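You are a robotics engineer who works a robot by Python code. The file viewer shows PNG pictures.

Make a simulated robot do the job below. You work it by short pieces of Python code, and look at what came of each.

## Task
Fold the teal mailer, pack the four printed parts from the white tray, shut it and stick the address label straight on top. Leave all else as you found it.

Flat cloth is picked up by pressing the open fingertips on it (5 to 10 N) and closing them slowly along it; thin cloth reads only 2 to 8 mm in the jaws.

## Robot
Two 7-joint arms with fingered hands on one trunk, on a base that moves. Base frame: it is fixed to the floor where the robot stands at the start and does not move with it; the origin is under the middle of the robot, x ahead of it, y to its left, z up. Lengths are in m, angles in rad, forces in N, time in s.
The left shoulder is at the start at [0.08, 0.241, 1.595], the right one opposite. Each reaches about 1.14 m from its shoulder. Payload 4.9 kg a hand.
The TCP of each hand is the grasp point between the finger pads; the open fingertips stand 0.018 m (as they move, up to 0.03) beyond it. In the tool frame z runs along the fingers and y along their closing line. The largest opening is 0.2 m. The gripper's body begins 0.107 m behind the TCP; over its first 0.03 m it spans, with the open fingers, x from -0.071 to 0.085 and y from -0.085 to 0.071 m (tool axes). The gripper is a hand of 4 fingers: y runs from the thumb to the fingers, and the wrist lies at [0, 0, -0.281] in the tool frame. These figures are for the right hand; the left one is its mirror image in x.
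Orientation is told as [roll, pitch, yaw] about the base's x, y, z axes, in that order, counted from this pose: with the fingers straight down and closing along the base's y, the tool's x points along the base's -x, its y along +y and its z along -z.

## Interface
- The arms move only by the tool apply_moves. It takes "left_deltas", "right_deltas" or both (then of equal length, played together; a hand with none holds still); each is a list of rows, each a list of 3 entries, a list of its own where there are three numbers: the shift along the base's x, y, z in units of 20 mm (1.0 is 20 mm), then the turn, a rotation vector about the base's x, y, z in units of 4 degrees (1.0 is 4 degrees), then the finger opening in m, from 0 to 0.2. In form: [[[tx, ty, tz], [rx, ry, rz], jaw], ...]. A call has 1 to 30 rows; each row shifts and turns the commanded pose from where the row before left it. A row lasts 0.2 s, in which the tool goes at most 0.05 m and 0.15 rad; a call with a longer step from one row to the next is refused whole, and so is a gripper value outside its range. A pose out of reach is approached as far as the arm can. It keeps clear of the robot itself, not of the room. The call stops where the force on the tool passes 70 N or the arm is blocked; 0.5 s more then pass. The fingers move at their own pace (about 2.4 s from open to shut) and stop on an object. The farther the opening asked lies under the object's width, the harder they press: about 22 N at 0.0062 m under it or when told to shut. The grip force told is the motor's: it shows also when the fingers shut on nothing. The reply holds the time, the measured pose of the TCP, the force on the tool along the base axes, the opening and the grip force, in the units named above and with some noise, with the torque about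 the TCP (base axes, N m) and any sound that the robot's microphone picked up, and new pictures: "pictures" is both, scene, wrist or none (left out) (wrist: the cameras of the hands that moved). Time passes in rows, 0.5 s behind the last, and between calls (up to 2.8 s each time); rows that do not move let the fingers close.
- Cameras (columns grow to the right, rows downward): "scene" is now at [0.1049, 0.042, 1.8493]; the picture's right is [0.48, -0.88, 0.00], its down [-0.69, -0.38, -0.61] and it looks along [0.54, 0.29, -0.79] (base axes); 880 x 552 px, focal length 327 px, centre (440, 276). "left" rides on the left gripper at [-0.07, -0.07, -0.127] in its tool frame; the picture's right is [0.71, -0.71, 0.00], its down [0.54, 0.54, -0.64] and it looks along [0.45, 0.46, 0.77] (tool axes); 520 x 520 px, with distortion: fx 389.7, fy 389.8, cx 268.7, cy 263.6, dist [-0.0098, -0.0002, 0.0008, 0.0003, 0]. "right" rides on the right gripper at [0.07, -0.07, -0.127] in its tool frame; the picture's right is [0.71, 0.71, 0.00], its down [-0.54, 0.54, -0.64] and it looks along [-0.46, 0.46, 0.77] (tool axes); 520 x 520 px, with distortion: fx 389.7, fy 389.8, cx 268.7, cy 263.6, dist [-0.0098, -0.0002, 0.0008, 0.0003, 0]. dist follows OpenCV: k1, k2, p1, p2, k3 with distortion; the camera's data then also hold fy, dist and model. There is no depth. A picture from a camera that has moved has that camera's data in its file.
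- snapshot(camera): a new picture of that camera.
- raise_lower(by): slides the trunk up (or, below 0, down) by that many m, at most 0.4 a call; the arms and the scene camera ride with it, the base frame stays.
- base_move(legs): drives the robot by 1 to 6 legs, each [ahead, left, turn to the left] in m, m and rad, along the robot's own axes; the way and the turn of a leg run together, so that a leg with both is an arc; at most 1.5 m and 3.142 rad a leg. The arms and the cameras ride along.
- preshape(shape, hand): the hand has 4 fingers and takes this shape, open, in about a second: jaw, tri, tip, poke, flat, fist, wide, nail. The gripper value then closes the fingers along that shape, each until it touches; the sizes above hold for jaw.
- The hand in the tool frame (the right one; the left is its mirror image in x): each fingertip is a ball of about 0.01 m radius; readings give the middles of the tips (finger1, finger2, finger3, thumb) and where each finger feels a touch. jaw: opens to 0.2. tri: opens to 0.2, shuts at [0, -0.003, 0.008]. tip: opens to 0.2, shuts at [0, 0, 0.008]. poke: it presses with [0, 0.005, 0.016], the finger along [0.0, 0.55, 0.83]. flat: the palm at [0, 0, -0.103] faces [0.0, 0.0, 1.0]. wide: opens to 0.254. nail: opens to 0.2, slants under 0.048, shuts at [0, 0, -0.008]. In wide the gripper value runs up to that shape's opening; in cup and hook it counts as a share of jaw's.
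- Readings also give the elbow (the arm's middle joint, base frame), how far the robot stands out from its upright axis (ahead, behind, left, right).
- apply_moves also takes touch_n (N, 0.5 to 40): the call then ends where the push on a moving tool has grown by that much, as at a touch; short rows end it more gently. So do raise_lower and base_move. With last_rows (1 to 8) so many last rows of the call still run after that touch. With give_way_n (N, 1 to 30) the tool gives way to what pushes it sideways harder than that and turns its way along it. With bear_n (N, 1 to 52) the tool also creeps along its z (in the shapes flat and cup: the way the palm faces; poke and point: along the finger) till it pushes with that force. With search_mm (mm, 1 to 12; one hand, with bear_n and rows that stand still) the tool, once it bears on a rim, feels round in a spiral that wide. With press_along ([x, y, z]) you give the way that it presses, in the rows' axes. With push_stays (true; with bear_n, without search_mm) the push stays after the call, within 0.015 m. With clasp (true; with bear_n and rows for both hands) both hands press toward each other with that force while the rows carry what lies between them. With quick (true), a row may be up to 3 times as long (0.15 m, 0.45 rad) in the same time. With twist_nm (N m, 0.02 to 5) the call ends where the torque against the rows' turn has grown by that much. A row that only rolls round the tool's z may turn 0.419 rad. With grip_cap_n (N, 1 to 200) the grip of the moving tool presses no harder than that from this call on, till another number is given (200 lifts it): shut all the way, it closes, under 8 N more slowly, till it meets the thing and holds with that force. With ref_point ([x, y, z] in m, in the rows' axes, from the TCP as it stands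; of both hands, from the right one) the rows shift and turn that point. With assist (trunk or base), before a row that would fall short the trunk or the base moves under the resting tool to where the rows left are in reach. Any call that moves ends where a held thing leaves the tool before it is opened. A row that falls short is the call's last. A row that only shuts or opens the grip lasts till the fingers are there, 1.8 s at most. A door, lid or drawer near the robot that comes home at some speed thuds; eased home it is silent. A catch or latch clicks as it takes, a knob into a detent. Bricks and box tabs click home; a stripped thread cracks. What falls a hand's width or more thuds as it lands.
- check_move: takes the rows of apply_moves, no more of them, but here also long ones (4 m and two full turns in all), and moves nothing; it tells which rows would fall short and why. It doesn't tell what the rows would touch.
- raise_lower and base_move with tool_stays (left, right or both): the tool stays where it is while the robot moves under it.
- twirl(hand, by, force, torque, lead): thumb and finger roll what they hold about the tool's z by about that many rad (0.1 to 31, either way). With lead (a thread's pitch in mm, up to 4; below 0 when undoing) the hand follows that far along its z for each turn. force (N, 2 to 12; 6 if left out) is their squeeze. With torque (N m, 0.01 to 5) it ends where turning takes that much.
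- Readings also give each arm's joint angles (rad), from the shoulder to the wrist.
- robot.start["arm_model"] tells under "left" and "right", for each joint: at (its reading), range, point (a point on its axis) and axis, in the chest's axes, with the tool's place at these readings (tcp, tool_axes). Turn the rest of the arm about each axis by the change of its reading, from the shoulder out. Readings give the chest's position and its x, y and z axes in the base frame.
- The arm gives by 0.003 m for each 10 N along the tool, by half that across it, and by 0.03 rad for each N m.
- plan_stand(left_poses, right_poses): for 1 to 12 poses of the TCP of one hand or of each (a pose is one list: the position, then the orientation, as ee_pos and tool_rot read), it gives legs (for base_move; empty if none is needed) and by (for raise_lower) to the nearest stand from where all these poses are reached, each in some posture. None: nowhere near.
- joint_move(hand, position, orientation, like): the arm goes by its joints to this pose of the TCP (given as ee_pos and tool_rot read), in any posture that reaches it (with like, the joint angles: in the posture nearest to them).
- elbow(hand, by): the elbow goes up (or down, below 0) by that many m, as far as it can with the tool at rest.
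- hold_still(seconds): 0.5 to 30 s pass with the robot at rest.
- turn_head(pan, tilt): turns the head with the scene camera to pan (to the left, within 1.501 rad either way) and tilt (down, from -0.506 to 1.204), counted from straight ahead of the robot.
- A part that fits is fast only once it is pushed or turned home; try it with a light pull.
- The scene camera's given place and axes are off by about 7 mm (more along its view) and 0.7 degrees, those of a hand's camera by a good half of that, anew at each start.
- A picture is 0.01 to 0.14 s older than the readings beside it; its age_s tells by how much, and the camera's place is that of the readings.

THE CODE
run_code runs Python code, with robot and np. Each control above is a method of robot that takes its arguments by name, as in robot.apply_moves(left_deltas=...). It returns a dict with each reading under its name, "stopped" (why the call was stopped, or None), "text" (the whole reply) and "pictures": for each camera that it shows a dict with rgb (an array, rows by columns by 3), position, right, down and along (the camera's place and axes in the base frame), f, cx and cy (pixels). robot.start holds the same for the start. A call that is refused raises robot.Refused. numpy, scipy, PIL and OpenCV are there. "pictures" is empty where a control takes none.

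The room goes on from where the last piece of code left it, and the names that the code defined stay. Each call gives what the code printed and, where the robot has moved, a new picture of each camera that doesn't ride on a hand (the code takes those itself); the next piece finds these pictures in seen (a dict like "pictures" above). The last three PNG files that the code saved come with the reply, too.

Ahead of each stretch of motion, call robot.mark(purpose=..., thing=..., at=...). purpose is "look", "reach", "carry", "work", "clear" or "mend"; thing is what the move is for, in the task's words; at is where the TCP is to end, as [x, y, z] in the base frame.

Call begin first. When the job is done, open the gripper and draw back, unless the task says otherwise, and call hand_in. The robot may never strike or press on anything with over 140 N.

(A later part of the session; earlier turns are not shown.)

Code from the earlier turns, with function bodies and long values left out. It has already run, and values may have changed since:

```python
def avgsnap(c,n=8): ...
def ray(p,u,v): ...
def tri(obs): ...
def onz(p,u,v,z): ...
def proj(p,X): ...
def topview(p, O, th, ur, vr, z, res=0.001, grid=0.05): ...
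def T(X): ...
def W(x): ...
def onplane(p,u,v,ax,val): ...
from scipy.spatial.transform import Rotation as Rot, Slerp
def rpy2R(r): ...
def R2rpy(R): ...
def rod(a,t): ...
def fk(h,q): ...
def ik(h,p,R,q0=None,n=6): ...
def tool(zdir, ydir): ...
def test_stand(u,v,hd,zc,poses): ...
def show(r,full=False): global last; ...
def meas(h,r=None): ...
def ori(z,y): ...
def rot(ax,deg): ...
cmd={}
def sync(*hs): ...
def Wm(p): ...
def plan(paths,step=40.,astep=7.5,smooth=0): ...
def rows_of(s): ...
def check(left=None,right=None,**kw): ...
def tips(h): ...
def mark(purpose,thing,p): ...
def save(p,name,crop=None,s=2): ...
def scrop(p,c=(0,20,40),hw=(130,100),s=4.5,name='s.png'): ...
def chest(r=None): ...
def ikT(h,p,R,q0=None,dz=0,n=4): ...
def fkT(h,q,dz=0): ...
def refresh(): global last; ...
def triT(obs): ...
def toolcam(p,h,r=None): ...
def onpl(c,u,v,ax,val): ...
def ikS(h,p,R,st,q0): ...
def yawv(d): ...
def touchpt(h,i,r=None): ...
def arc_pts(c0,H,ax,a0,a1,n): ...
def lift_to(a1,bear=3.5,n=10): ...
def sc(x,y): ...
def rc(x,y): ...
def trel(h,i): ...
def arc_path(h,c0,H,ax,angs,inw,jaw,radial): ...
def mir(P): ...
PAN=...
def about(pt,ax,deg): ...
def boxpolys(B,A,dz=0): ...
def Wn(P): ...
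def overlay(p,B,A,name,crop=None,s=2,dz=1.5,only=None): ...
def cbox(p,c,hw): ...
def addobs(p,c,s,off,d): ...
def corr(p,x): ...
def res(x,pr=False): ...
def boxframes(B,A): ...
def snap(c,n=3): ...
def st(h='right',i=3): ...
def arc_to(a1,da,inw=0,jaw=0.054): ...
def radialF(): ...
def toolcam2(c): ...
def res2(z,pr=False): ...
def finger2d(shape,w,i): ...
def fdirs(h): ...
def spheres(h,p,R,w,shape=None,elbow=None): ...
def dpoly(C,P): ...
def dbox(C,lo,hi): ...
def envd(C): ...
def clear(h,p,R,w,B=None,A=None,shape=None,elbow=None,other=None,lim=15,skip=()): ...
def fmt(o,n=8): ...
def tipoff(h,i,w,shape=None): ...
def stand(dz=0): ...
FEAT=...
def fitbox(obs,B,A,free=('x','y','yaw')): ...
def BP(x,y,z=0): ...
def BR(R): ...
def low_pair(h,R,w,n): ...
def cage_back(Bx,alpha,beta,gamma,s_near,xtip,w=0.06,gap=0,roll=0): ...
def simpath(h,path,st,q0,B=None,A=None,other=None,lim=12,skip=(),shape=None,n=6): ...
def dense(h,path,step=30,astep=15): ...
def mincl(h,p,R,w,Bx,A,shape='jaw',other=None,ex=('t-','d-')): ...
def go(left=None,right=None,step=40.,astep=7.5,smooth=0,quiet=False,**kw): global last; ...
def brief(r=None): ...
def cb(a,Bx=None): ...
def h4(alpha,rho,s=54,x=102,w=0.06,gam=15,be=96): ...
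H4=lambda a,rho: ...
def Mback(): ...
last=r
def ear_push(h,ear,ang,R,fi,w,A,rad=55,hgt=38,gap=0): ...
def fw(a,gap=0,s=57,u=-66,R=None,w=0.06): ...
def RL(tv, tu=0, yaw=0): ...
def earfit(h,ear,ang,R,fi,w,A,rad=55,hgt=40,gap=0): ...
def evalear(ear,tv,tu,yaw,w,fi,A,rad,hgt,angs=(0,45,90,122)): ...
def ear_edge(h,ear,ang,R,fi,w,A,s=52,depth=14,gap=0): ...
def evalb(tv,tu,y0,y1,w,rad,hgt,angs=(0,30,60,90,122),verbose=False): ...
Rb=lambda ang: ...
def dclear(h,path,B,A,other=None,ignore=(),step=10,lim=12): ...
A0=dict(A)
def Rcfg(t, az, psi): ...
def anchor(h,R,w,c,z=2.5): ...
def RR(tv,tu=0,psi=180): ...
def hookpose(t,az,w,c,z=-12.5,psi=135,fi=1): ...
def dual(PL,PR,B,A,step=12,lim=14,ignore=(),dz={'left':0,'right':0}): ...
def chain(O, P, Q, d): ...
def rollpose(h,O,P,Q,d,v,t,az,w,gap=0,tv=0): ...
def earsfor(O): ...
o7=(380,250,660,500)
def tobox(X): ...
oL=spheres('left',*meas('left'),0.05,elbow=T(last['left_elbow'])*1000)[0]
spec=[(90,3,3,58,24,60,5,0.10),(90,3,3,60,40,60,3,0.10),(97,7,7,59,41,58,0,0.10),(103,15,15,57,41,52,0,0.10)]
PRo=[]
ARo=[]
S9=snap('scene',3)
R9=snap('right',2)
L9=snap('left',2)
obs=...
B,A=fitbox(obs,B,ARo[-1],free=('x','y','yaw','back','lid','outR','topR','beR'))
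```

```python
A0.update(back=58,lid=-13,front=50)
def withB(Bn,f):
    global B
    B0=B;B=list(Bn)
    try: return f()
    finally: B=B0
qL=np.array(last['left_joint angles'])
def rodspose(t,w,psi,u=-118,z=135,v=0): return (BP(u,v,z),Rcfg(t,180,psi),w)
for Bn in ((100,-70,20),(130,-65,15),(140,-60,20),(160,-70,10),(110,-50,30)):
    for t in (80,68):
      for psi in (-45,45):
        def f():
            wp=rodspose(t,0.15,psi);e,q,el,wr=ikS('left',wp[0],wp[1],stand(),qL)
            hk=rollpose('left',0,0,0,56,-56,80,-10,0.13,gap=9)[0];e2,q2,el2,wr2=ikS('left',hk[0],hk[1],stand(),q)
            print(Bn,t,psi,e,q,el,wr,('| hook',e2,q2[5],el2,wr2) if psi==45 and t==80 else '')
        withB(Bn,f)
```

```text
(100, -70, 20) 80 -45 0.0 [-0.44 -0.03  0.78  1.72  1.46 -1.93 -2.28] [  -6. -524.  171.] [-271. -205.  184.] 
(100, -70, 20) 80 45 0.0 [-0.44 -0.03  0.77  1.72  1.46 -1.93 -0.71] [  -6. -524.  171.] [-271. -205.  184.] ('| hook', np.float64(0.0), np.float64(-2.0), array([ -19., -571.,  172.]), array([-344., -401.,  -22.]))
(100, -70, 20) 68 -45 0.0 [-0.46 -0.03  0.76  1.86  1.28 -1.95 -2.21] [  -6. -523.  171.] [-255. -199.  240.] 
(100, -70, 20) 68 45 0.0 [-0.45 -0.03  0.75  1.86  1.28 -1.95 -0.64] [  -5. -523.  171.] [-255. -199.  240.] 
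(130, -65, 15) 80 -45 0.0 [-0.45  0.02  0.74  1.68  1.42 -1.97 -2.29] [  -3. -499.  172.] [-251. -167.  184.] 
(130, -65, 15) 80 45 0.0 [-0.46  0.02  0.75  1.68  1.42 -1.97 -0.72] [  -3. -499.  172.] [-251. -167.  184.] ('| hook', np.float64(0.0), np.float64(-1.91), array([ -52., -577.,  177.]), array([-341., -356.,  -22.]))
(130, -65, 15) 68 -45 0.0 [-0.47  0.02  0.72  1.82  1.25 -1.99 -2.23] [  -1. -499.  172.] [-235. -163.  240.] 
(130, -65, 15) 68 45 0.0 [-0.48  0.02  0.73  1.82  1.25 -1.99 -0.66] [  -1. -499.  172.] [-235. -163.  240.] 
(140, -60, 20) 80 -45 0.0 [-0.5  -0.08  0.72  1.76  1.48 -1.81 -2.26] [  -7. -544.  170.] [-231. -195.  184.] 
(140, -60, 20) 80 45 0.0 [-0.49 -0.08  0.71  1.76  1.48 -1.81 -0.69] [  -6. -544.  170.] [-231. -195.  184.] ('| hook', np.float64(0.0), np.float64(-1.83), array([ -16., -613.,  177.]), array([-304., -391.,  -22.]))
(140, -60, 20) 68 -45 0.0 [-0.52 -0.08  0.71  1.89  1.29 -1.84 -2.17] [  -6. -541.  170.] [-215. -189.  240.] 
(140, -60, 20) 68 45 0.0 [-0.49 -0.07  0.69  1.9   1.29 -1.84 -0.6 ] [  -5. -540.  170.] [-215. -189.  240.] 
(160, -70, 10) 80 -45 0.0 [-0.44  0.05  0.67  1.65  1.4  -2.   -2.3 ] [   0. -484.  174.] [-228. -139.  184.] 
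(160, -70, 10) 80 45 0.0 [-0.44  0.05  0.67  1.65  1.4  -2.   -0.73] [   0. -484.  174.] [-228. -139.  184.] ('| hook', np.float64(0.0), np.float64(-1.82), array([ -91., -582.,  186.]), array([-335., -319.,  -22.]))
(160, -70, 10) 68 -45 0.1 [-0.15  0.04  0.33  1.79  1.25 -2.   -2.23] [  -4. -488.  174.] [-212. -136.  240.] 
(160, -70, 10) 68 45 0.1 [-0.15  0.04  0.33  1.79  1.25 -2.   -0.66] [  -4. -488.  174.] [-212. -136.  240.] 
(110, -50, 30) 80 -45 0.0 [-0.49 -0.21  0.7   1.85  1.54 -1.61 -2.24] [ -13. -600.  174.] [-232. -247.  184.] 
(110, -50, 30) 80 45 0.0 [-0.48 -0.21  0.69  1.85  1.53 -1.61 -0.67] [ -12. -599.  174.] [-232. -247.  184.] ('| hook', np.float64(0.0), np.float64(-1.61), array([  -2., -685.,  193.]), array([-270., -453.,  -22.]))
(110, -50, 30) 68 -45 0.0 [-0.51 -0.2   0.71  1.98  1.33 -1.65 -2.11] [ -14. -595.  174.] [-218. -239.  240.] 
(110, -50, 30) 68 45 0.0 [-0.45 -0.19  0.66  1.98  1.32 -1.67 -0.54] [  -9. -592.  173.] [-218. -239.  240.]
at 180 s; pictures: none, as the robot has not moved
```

```python
spec=[(103,21,21,55,42,46,0,0.10),(100,28,28,53,42,39,0,0.10)]
PRo=[];ARo=[]
for s_ in spec:
    wp,a=rollpose('right',*s_);PRo.append(wp);ARo.append({**A0,**a,'feR':112,'beR':112})
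    print([tobox(wp[0]+wp[1]@tipoff('right',i,0.1)).round() for i in range(4)],fmt(clear('left',*meas('left'),0.05,B,ARo[-1],lim=40,skip=[k for k in PAN if k!='inR']+['table'])))
q=simpath('right',PRo,stand(),np.array(last['right_joint angles']),B,ARo,oL,lim=12,n=7)
mark('work','right side flap of the mailer',PRo[-1][0])
r=go(right=PRo,step=12)
def carry(B0,B1,poses,fr):
    out={h:[] for h in poses}
    for f in fr:
        Bf=np.array(B0[:3])+(np.array(B1)-np.array(B0[:3]))*f;Rz=rot([0,0,1],Bf[2]-B0[2])
        for h,(p,R) in poses.items(): out[h].append((np.r_[Bf[:2],0]+Rz@(p-[B0[0],B0[1],0]),Rz@R))
    return out,list(Bf)
sync('left')
BT=[135,-50,27]
C,Bn=carry(B,BT,{'left':tuple(cmd['left'][:2]),'right':tuple(cmd['right'][:2])},[0.1,0.2,0.3])
Cf,_=carry(B,BT,{'left':tuple(cmd['left'][:2]),'right':tuple(cmd['right'][:2])},[1.0])
for h in Cf: print(h,ikS(h,*Cf[h][0],stand(),np.array(last[h+'_joint angles'])))
mark('carry','mailer, slid to where both hands have room',Cf['left'][0][0])
r=go(left=C['left'],right=C['right'],step=12)
B=Bn
S9=snap('scene',3);R9=snap('right',2);L9=snap('left',2)
overlay(S9,B,ARo[-1],'s9o.png',o7,4);overlay(R9,B,ARo[-1],'r9o.png',None,2);overlay(L9,B,ARo[-1],'l9o.png',None,2)
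```

```text
[array([ 58., -43., 119.]), array([ 58.,  42., 119.]), array([116.,  42.,  58.]), array([116., -43.,  58.])] palm-inR:19 f3p-inR:31 f3m-inR:36
[array([ 55., -43., 110.]), array([ 55.,  42., 110.]), array([121.,  42.,  57.]), array([121., -43.,  57.])] palm-inR:21 f3p-inR:26 f3m-inR:29
[ 48. -99.  94.] e0 q4 2.2 q6 -1.3 q7 0.1 f1t-inR:0 f2t-inR:0 f4t-outR:1 f3t-outR:1 f3t-topR:9 f4t-topR:9 f1d-inR:11
[  49. -100.   90.] e0 q4 2.2 q6 -1.5 q7 0.2 f1t-inR:-0 f2t-inR:0 f3t-outR:3 f4t-outR:3 f1d-inR:11 f2d-inR:11 f3t-topR:11
t=180.5 
 L p[-98.2 -60.7  36.2] z[ 0.1   0.67 -0.74] F[ 3.3  2.7 16. ] w0.0506 g0.0 el[ -38. -647.  182.] touch [[-125.0, -73.0, 2.0], [-75.0, -80.0, 3.0], None, None]
 R p[  47.5 -100.9   90.4] z[-0.63  0.03 -0.77] F[-0.   0.3  2.5] w0.1001 g0.0 el[ 521. -367.  169.] touch [[2.0, -146.0, 100.0], [8.0, -52.0, 100.0], None, None]
left (np.float64(0.0), array([-0.81, -0.24,  0.08,  2.09, -0.47, -1.29, -1.6 ]), array([ -11., -602.,  173.]), array([ 139., -223.,  244.]))
right (np.float64(0.1), array([ 1.13,  0.1 , -1.05,  1.95,  0.85, -2.  , -0.61]), array([ 494., -301.,  173.]), array([376.,  72., 308.]))
t=182.3 
 L p[-53.8 -58.2  36. ] z[-0.    0.67 -0.74] F[-6.8  1.2 15.3] w0.0500 g0.1 el[ -28. -662.  186.] touch [[-78.0, -74.0, 3.0], [-28.0, -74.0, 4.0], None, None]
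 R p[101.9 -70.1  90.3] z[-0.63 -0.07 -0.77] F[ 1.8 -0.4  1.5] w0.0992 g0.0 el[ 518. -362.  169.] touch [None, [51.0, -38.0, 103.0], None, None]
  ! left off cmd by [-4.7 -2.4 -0.2] deg 0.5
at 182 s; pictures: scene, s9o.png, r9o.png, l9o.png
```

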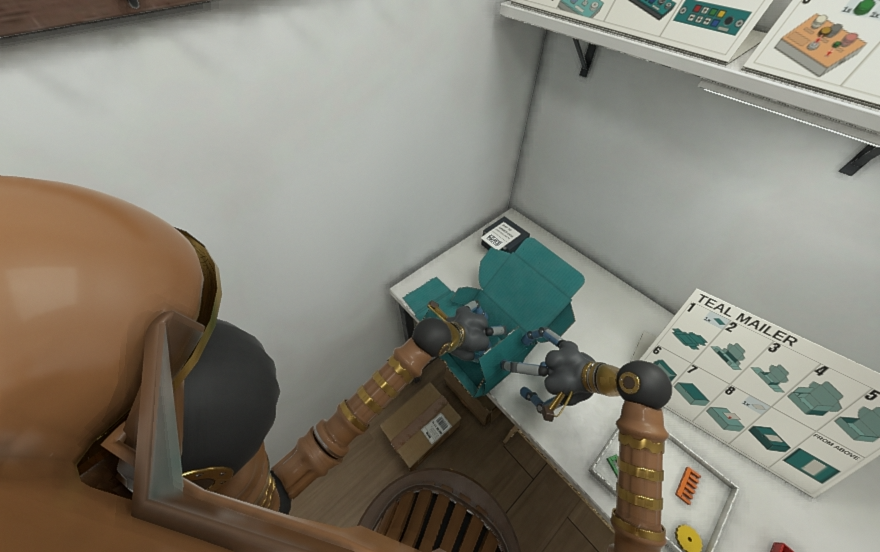

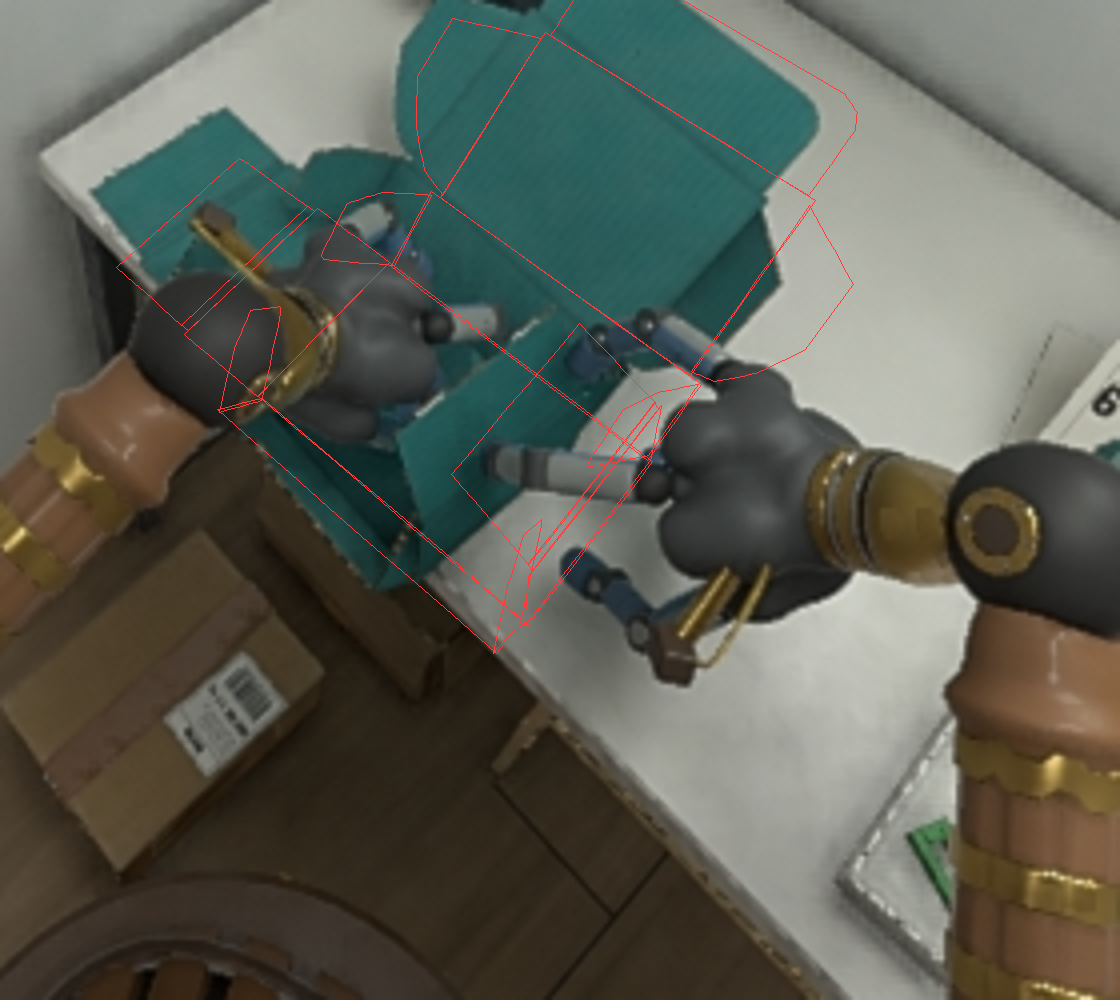

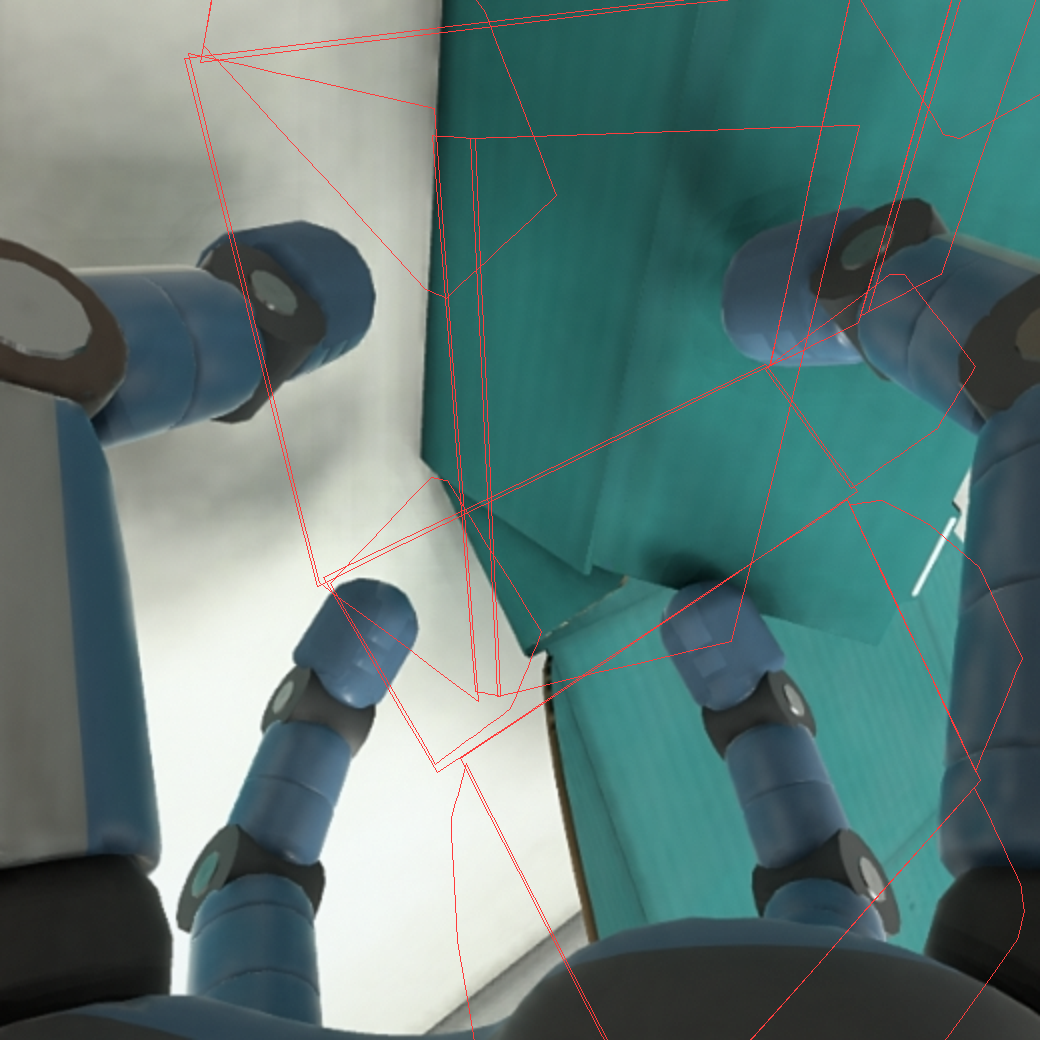

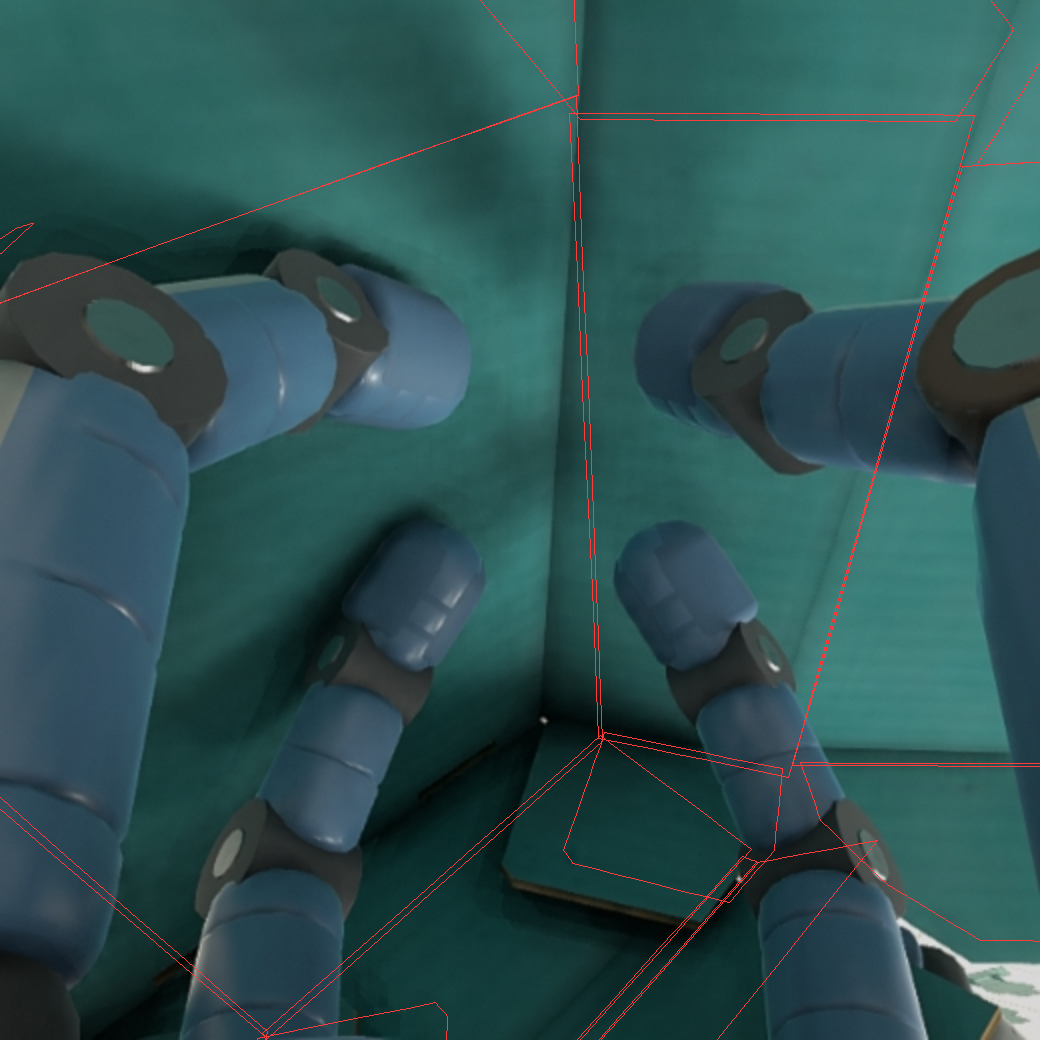

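```python
B=[-44.6,-95.1,-2.4]
obs=[(S9,o7,4,dict(iLb=(226,107),iLf=(90,192),lR=(764,199),dR=(780,283),iRf=(396,435),beL=(312,153))),
     (R9,(0,0),2,dict(cRb=(422,458),oRb=(588,574),bR=(527,656),iRb=(879,645))),
     (L9,(0,0),2,dict(s2=(458,772),beR=(700,929),beR0=(503,874),iRb=(1000,1008)))]
B,A=fitbox(obs,B,ARo[-1],free=('x','y','yaw','back','lid','outR','topR','inR','beR'))
overlay(R9,B,A,'r9o.png',None,2);overlay(L9,B,A,'l9o.png',None,2);overlay(S9,B,A,'s9o.png',o7,4)
for h in('left','right'): print([tobox(t).round() for t in tips(h)])
print(fmt(clear('left',*meas('left'),0.05,B,A,lim=30),10))
```

```text
fit {'x': -43.4, 'y': -97.2, 'yaw': -2.4, 'back': 55.6, 'lid': -11.3, 'outR': 97.3, 'topR': 23.1, 'inR': -0.8, 'beR': 103.2} res px [0.8 0.9 1.6 1.6 0.9 0.8 4.8 1.4 0.5 0.6 1.7 5.7 1.2 4.1]
[array([-35.,  24.,  12.]), array([13., 28., 14.]), array([11., 63., 47.]), array([-38.,  61.,  47.])]
[array([113., -14., 111.]), array([101.,  70., 109.]), array([165.,  79.,  57.]), array([177.,  -4.,  58.])]
palm-inR:-10 f2t-base:-0 f1t-base:-0 f2d-base:1 f1d-base:1 f2m-base:2 f1m-base:2 f2t-table:2 f1t-table:2 f2d-table:4
at 182 s; pictures: r9o.png, l9o.png, s9o.png
```

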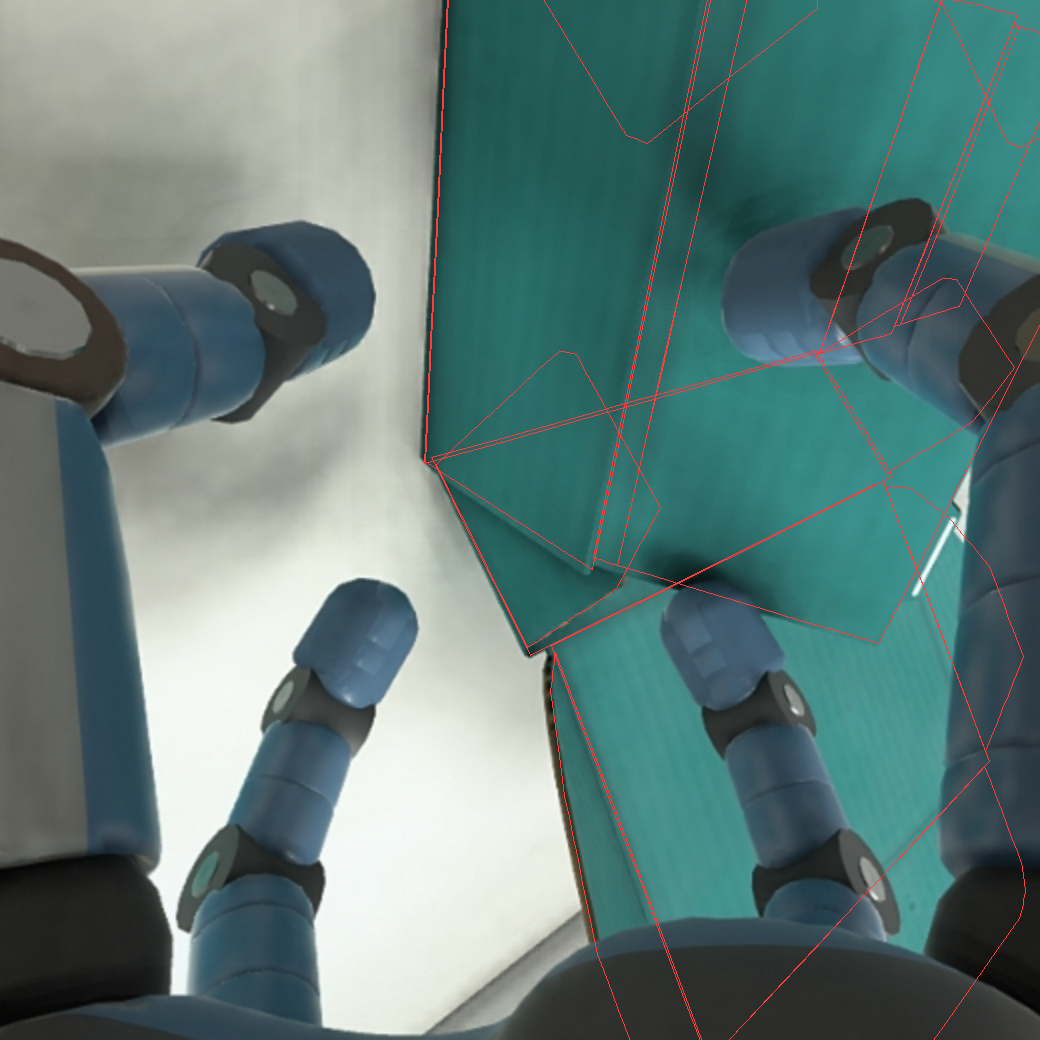

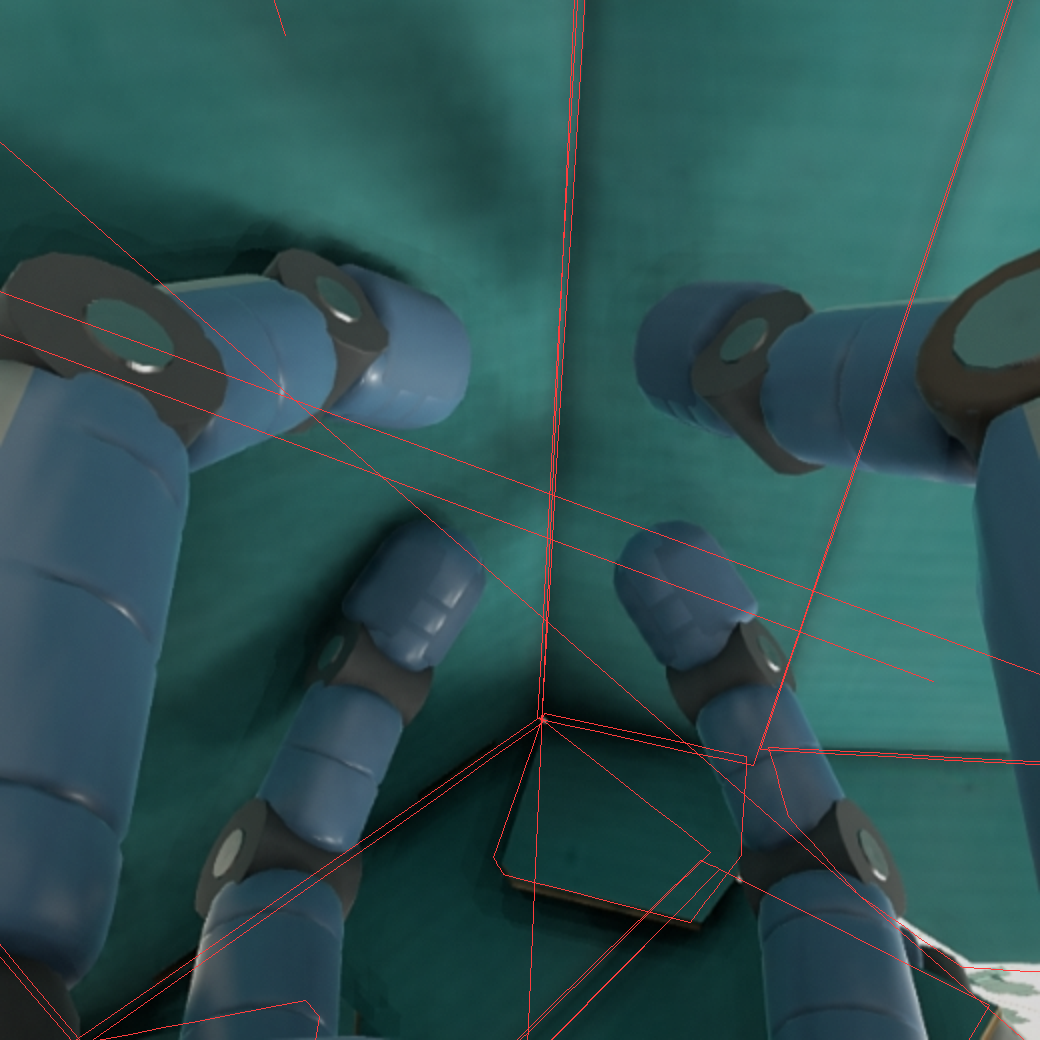

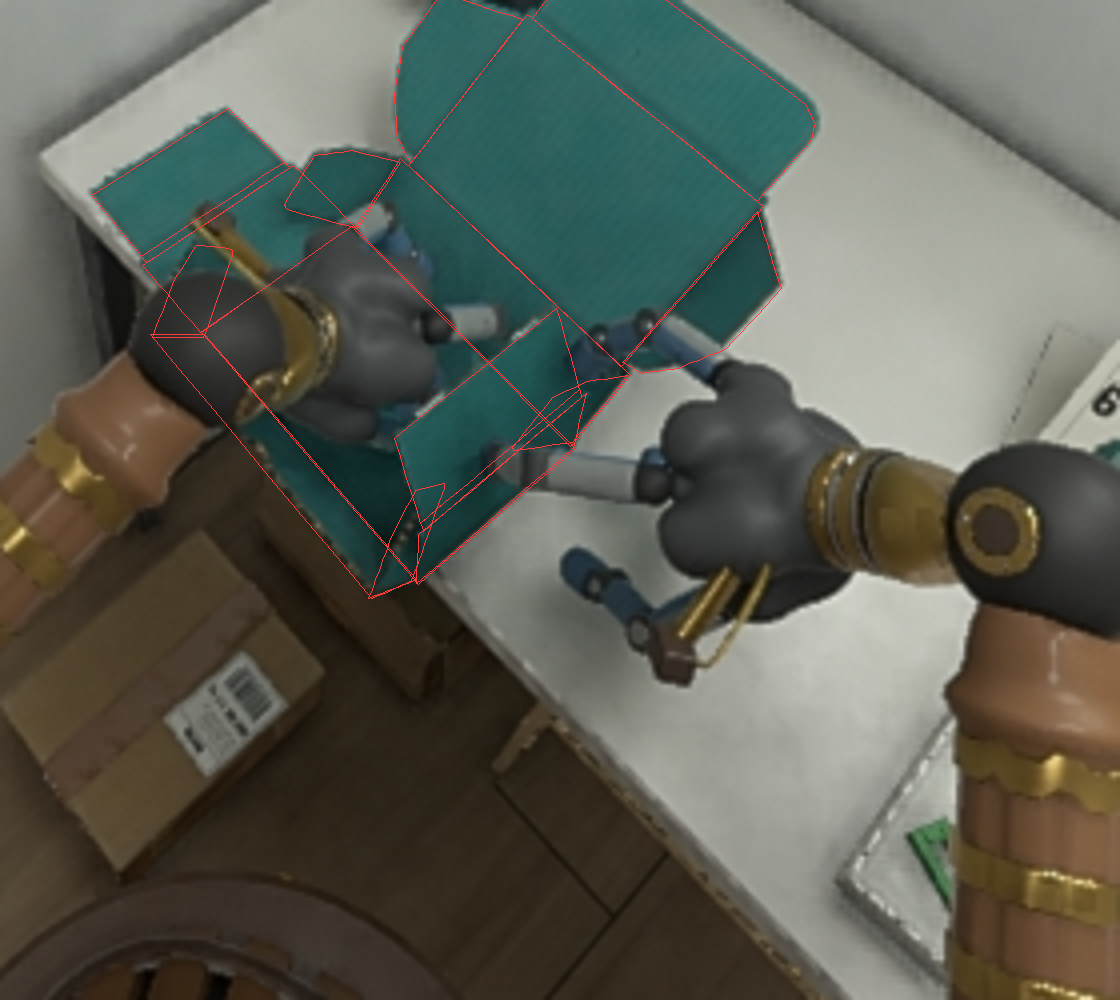

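```python
A0.update(back=56,lid=-11.5,front=52)
qR=np.array(last['right_joint angles']);qL=np.array(last['left_joint angles'])
RS=[(88,3,3,56,42,60,0,0.10),(90,22,22,54,42,52,0,0.10),(90,45,45,50,42,32,0,0.10),(90,68,68,48,32,12,0,0.072),(90,90,90,45,16,0,0,0.025)]
for Bn in ((135,-50,27),(90,-65,27),(100,-70,20),(70,-70,32)):
  for dz in (0,0.08):
    def f():
        o=[];q=qR
        for s_ in RS:
            wp,a=rollpose('right',*s_,tv=10);e,q,el,wr=ikS('right',wp[0],wp[1],stand(dz),q);o.append((float(e),float(q[5]),el.tolist()))
        wp=rodspose(72,0.13,45);e,q,el,wr=ikS('left',wp[0],wp[1],stand(dz),qL)
        print(Bn,dz,'L',e,q[5],el,wr,'\n   R',o)
    withB(Bn,f)
```

```text
(135, -50, 27) 0 L 0.0 -1.68 [  -1. -580.  170.] [-208. -225.  222.] 
   R [(0.1, -2.0, [502.0, -296.0, 175.0]), (0.0, -1.97, [478.0, -322.0, 170.0]), (0.0, -1.93, [451.0, -356.0, 168.0]), (0.0, -1.88, [435.0, -383.0, 168.0]), (0.0, -1.84, [432.0, -392.0, 169.0])]
(135, -50, 27) 0.08 L 0.0 -1.63 [   1. -582.  250.] [-208. -225.  222.] 
   R [(0.1, -2.0, [463.0, -299.0, 253.0]), (0.0, -1.87, [470.0, -333.0, 249.0]), (0.0, -1.73, [482.0, -368.0, 247.0]), (0.0, -1.66, [488.0, -383.0, 247.0]), (0.0, -1.65, [487.0, -383.0, 247.0])]
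(90, -65, 27) 0 L 0.0 -1.8 [  -2. -566.  169.] [-253. -240.  222.] 
   R [(0.1, -2.0, [462.0, -311.0, 172.0]), (0.0, -1.91, [466.0, -333.0, 169.0]), (0.0, -1.84, [469.0, -353.0, 167.0]), (0.0, -1.84, [466.0, -359.0, 167.0]), (0.0, -1.85, [461.0, -358.0, 167.0])]
(90, -65, 27) 0.08 L 0.0 -1.75 [  -1. -568.  249.] [-253. -240.  222.] 
   R [(0.0, -1.93, [452.0, -315.0, 251.0]), (0.0, -1.78, [477.0, -342.0, 248.0]), (0.0, -1.64, [499.0, -361.0, 248.0]), (0.0, -1.63, [499.0, -363.0, 248.0]), (0.0, -1.65, [490.0, -360.0, 247.0])]
(100, -70, 20) 0 L 0.0 -1.94 [  -4. -523.  169.] [-262. -202.  222.] 
   R [(0.0, -1.84, [510.0, -360.0, 168.0]), (0.0, -1.73, [525.0, -370.0, 170.0]), (0.0, -1.71, [528.0, -370.0, 170.0]), (0.0, -1.8, [511.0, -361.0, 168.0]), (0.0, -1.86, [495.0, -357.0, 168.0])]
(100, -70, 20) 0.08 L 0.0 -1.89 [  -4. -526.  249.] [-262. -202.  222.] 
   R [(0.0, -1.73, [518.0, -364.0, 249.0]), (0.0, -1.59, [537.0, -377.0, 251.0]), (0.0, -1.52, [547.0, -381.0, 253.0]), (0.0, -1.59, [532.0, -372.0, 250.0]), (0.0, -1.66, [516.0, -365.0, 249.0])]
(70, -70, 32) 0 L 0.0 -1.73 [  -0. -597.  172.] [-256. -274.  222.] 
   R [(0.1, -2.0, [459.0, -283.0, 176.0]), (0.0, -1.92, [457.0, -307.0, 172.0]), (0.0, -1.86, [455.0, -332.0, 169.0]), (0.0, -1.84, [451.0, -345.0, 168.0]), (0.0, -1.85, [448.0, -347.0, 168.0])]
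(70, -70, 32) 0.08 L 0.0 -1.68 [   2. -597.  251.] [-256. -274.  222.] 
   R [(0.0, -1.98, [427.0, -289.0, 258.0]), (0.0, -1.84, [447.0, -319.0, 251.0]), (0.0, -1.69, [470.0, -346.0, 248.0]), (0.0, -1.64, [475.0, -354.0, 247.0]), (0.0, -1.65, [469.0, -354.0, 247.0])]
at 182 s; pictures: none, as the robot has not moved
```

```python
def pinchpose(O,PQ,d,w,v=0,h='right',dt=0):
    s=1 if h=='right' else -1
    X,n=chain(O,PQ/2,PQ/2,d);t=90-O-PQ+dt
    R=Rcfg(t,0,135) if s>0 else Rcfg(t,180,45)
    return (BP(s*(115.5+X[0]),v,X[1])-R@[0,0,8],R,w)
sync('right')
w1=rollpose('right',84,7,7,58,45,38,0,0.10)[0]
w2=rollpose('right',72,4,4,88,42,30,0,0.10,gap=-8)[0]
w3=pinchpose(64,6,82,0.10)
for w_ in (w1,w2,w3): print([tobox(w_[0]+w_[1]@tipoff('right',i,0.1)).round() for i in range(4)])
mark('mend','right side flap, gripped to move the mailer',w3[0])
r=go(right=[w1,w2,w3],step=22,smooth=1)
S9=snap('scene',3);R9=snap('right',2)
Ax={**A0,'outR':64,'topR':3,'inR':3,'feR':75,'beR':72}
overlay(S9,B,Ax,'s9o.png',o7,4);overlay(R9,B,Ax,'r9o.png',None,2)
```

```text
[array([127., -40., 139.]), array([127.,  45., 139.]), array([194.,  45.,  87.]), array([194., -40.,  87.])]
[array([159., -43., 162.]), array([159.,  42., 162.]), array([233.,  42., 120.]), array([233., -43., 120.])]
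[array([138., -42., 163.]), array([138.,  42., 163.]), array([218.,  42., 134.]), array([218., -42., 134.])]
t=186.2 
 L p[-52.2 -57.3  36. ] z[-0.01  0.67 -0.74] F[-3.8  0.3 15.6] w0.0506 g0.0 el[ -30. -658.  189.] touch [[-78.0, -73.0, 3.0], [-26.0, -72.0, 4.0], None, None]
 R p[ 136.8 -104.5  154.4] z[-0.34  0.01 -0.94] F[-0.5 -0.1  0.6] w0.0993 g0.0 el[ 499. -310.  171.]
at 186 s; pictures: scene, s9o.png, r9o.png
```

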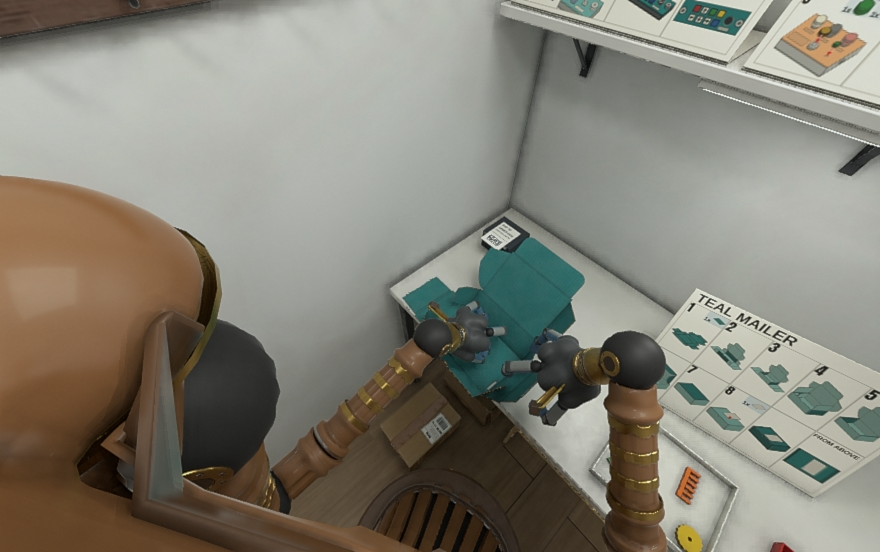

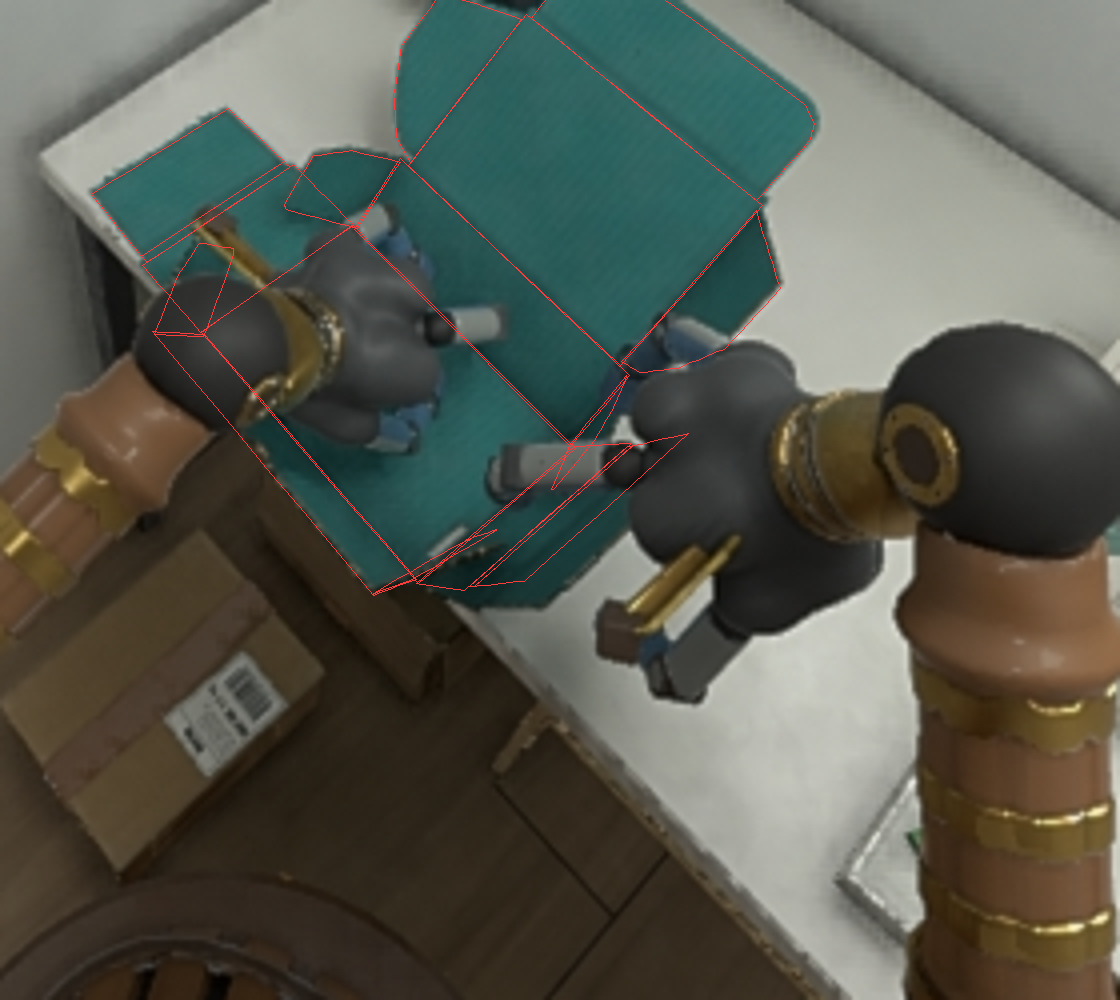

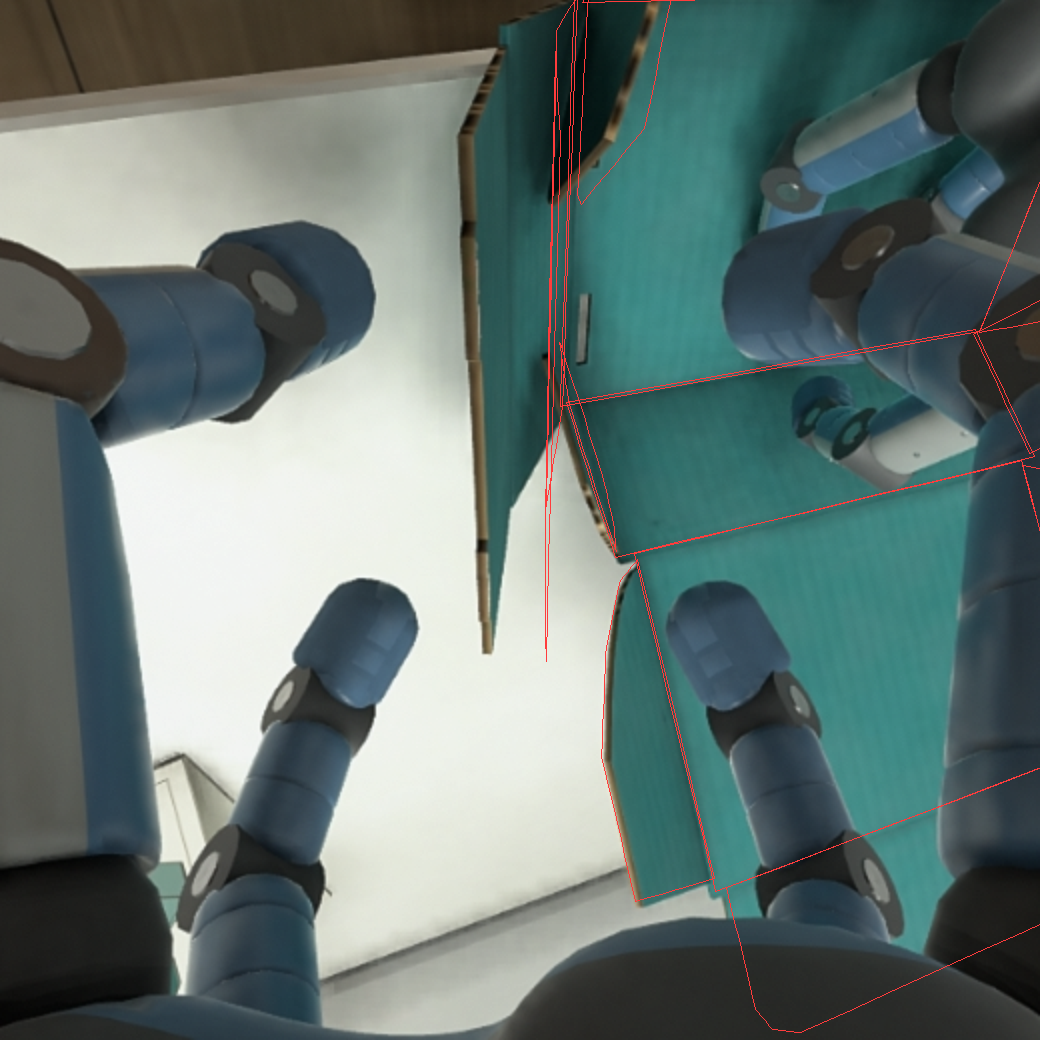

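```python
w4=pinchpose(58,15,24,0.04)
mark('mend','right side flap, gripped to move the mailer',w4[0])
r=go(right=[pinchpose(56,16,50,0.07),w4,(None,None,0.0),(None,)],step=12)
print(last['right_gripper_width'],last['right_grasp_force'])
BT=[115,-58,25]
sync('left');pL,RL0=meas('left')
C,Bn=carry(B,BT,{'right':tuple(cmd['right'][:2])},[0,0.25,0.6,1.0])
pre=withB(BT,lambda:rodspose(84,0.19,45,u=-150,z=205))
def slerp(R0,R1,f): return Rot.from_rotvec(Rot.from_matrix(R1@R0.T).as_rotvec()*f).as_matrix()@R0
PL=[(pL+[-8,-25,85],RL0,0.05),(pL+[-10,-55,135],slerp(RL0,pre[1],0.2),0.19),((pL+pre[0])/2+[0,-25,80],slerp(RL0,pre[1],0.6),0.19),pre]
Bs=[list(np.array(B[:3])+(np.array(BT)-B[:3])*f) for f in (0,0.25,0.6,1.0)]
Ax={**A0,'outR':58,'topR':8,'inR':8,'feR':70,'beR':68}
q=simpath('left',[(p+[0,0,-10],R,w) for p,R,w in PL],stand(),np.array(last['left_joint angles']),Bs,Ax,None,lim=25)
for p,R,w in PL: print(ikS('left',p,R,stand(),q)[2:])
check(left=PL,right=C['right'])
```

```text
t=189.8 
 L p[-52.2 -57.2  36.1] z[-0.01  0.67 -0.74] F[-2.1 -0.2 17.3] w0.0507 g0.1 el[ -30. -658.  189.] touch [[-78.0, -73.0, 3.0], [-27.0, -73.0, 3.0], None, None]
 R p[ 121.2 -103.9   97.5] z[-0.29  0.01 -0.96] F[-0.4  1.2  0.1] w0.0329 g22.3 el[ 503. -322.  169.] touch [[117.0, -109.0, 97.0], [118.0, -98.0, 97.0], [124.0, -97.0, 96.0], [123.0, -112.0, 95.0]]
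0.0329 22.3
[-60. -82. 111.] e0 q4 2.3 q6 -1.3 q7 -2.4 
[ -62. -112.  161.] e0 q4 2.4 q6 -1.8 q7 -2.2 f1t-feL:23
[ -37. -114.  191.] e0 q4 2.1 q6 -1.8 q7 -1.1 
[ -21. -121.  195.] e0 q4 1.9 q6 -1.5 q7 -0.6 
(array([-304., -605.,  315.]), array([ -59., -271.,  329.]))
(array([-299., -608.,  311.]), array([-121., -247.,  410.]))
(array([-247., -585.,  261.]), array([-238., -188.,  381.]))
(array([-112., -620.,  196.]), array([-274., -239.,  234.]))
26 rows: every row is in reach
left fingertips at the last pose, as now bent (base frame): [[0.556, 0.392, 1.072], [0.594, 0.424, 1.072], [0.59, 0.428, 1.022], [0.553, 0.395, 1.023]]
right fingertips at the last pose, as now bent (base frame): [[0.764, 0.179, 0.951], [0.776, 0.189, 0.951], [0.786, 0.177, 0.945], [0.773, 0.164, 0.945]]
at 190 s; pictures: scene
```

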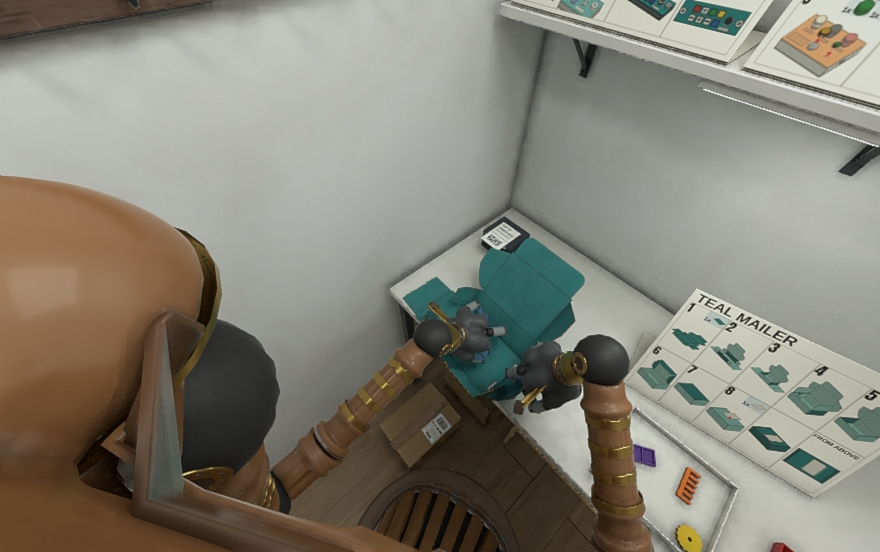

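```python
print(np.round(np.array(last['right_fingertips'])*1000,1).tolist(), np.round(np.array(last['right_touch'])*1000,1).tolist())
def Rtab(t,az,psi): return withB([0,0,0],lambda:Rcfg(t,az,psi))
def simel(h,path,q=None,dz=0,step=25):
    q=np.array(last[h+'_joint angles']) if q is None else q;o=[]
    for d in dense(h,path,step,10):
        e,q,el,wr=ikS(h,d[0],d[1],stand(dz),q);o.append((e,q[3],q[5],q[6],el[0],wr[0]))
    o=np.array(o);print(h,'max err %.1f q4max %.2f q6min %.2f q7 %.2f..%.2f elbow u %.0f..%.0f wrist u min %.0f'%(o[:,0].max(),o[:,1].max(),o[:,2].min(),o[:,3].min(),o[:,3].max(),o[:,4].min(),o[:,4].max(),o[:,5].min()));return q
PL=[(pL+[-5,-22,80],RL0,0.05),(pL+[0,-45,120],Rtab(55,-100,-22),0.19),(np.array([-35,-115,185.]),Rtab(70,-128,25),0.19),pre]
q=simel('left',PL)
q=simpath('left',[(p+[0,0,-10],R,w) for p,R,w in PL],stand(),np.array(last['left_joint angles']),Bs,Ax,None,lim=25)
seq=plan({'left':PL,'right':C['right']},15,5);mn={}
for a,b in zip(seq['left'],seq['right']):
    f=np.linalg.norm(b[0]-C['right'][0][0])/np.linalg.norm(C['right'][-1][0]-C['right'][0][0]);Bf=list(np.array(B[:3])+(np.array(BT)-B[:3])*f)
    for k,v in clear('left',a[0]+[0,0,-10],a[1],a[2],Bf,Ax,None,None,spheres('right',b[0],b[1],0.02)[0],lim=15,skip=('base','table')).items(): mn[k]=min(mn.get(k,99),v)
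print(fmt(mn,10))
```

```text
[[10.2, 1.0, 0.2], [0.7, 10.9, 0.1], [-11.4, -1.0, 1.0], [0.1, -13.4, 0.8]] [[6.5, -1.6, 1.7], [-1.7, 6.4, 1.4], [-6.9, 3.2, 0.4], [4.1, -7.6, 1.4]]
left max err 0.0 q4max 2.41 q6min -1.86 q7 -2.41..-0.55 elbow u -25..7 wrist u min -274
[-57. -79. 106.] e0 q4 2.3 q6 -1.2 q7 -2.4 
[ -52. -102.  146.] e0 q4 2.4 q6 -1.0 q7 -2.2 
[ -35. -115.  175.] e0 q4 2.2 q6 -1.3 q7 -1.6 
[ -21. -121.  195.] e0 q4 1.9 q6 -1.9 q7 -0.6 
f4t-feL:1 f4d-feL:9 palm-front:10
at 190 s; pictures: none, as the robot has not moved
```

```python
PL=[(pL+[-5,-22,82],RL0,0.05),(pL+[0,-42,135],Rtab(55,-100,-22),0.08),(np.array([-35,-115,198.]),Rtab(70,-128,25),0.19),(pre[0]+[0,0,-4],pre[1],0.19)]
mark('carry','mailer, slid to where both hands have room',C['right'][-1][0])
r=go(left=PL,right=C['right'],step=22,astep=6)
sync('left')
B=list(BT)
S9=snap('scene',3);R9=snap('right',2);L9=snap('left',2)
o8=(400,270,680,520)
overlay(S9,B,Ax,'s9o.png',o8,4);overlay(R9,B,Ax,'r9o.png',None,2);overlay(L9,B,Ax,'l9o.png',None,2)
```

```text
t=198.6 
 L p[ -20.5 -122.3  191.4] z[ 0.9   0.42 -0.1 ] F[ 0.2  0.1 -0.3] w0.1901 g0.0 el[  -3. -557.  169.] 
 R p[265.   12.1  97.9] z[-0.26 -0.13 -0.96] F[-0.1 -0.6  0.4] w0.0317 g22.2 el[ 640. -207.  231.] touch [[263.0, 6.0, 98.0], [259.0, 15.0, 97.0], [263.0, 20.0, 95.0], [270.0, 5.0, 97.0]]
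  ! left off cmd by [ 0.4 -0.9 -9.6] deg 0.1
at 199 s; pictures: scene, s9o.png, r9o.png, l9o.png
```

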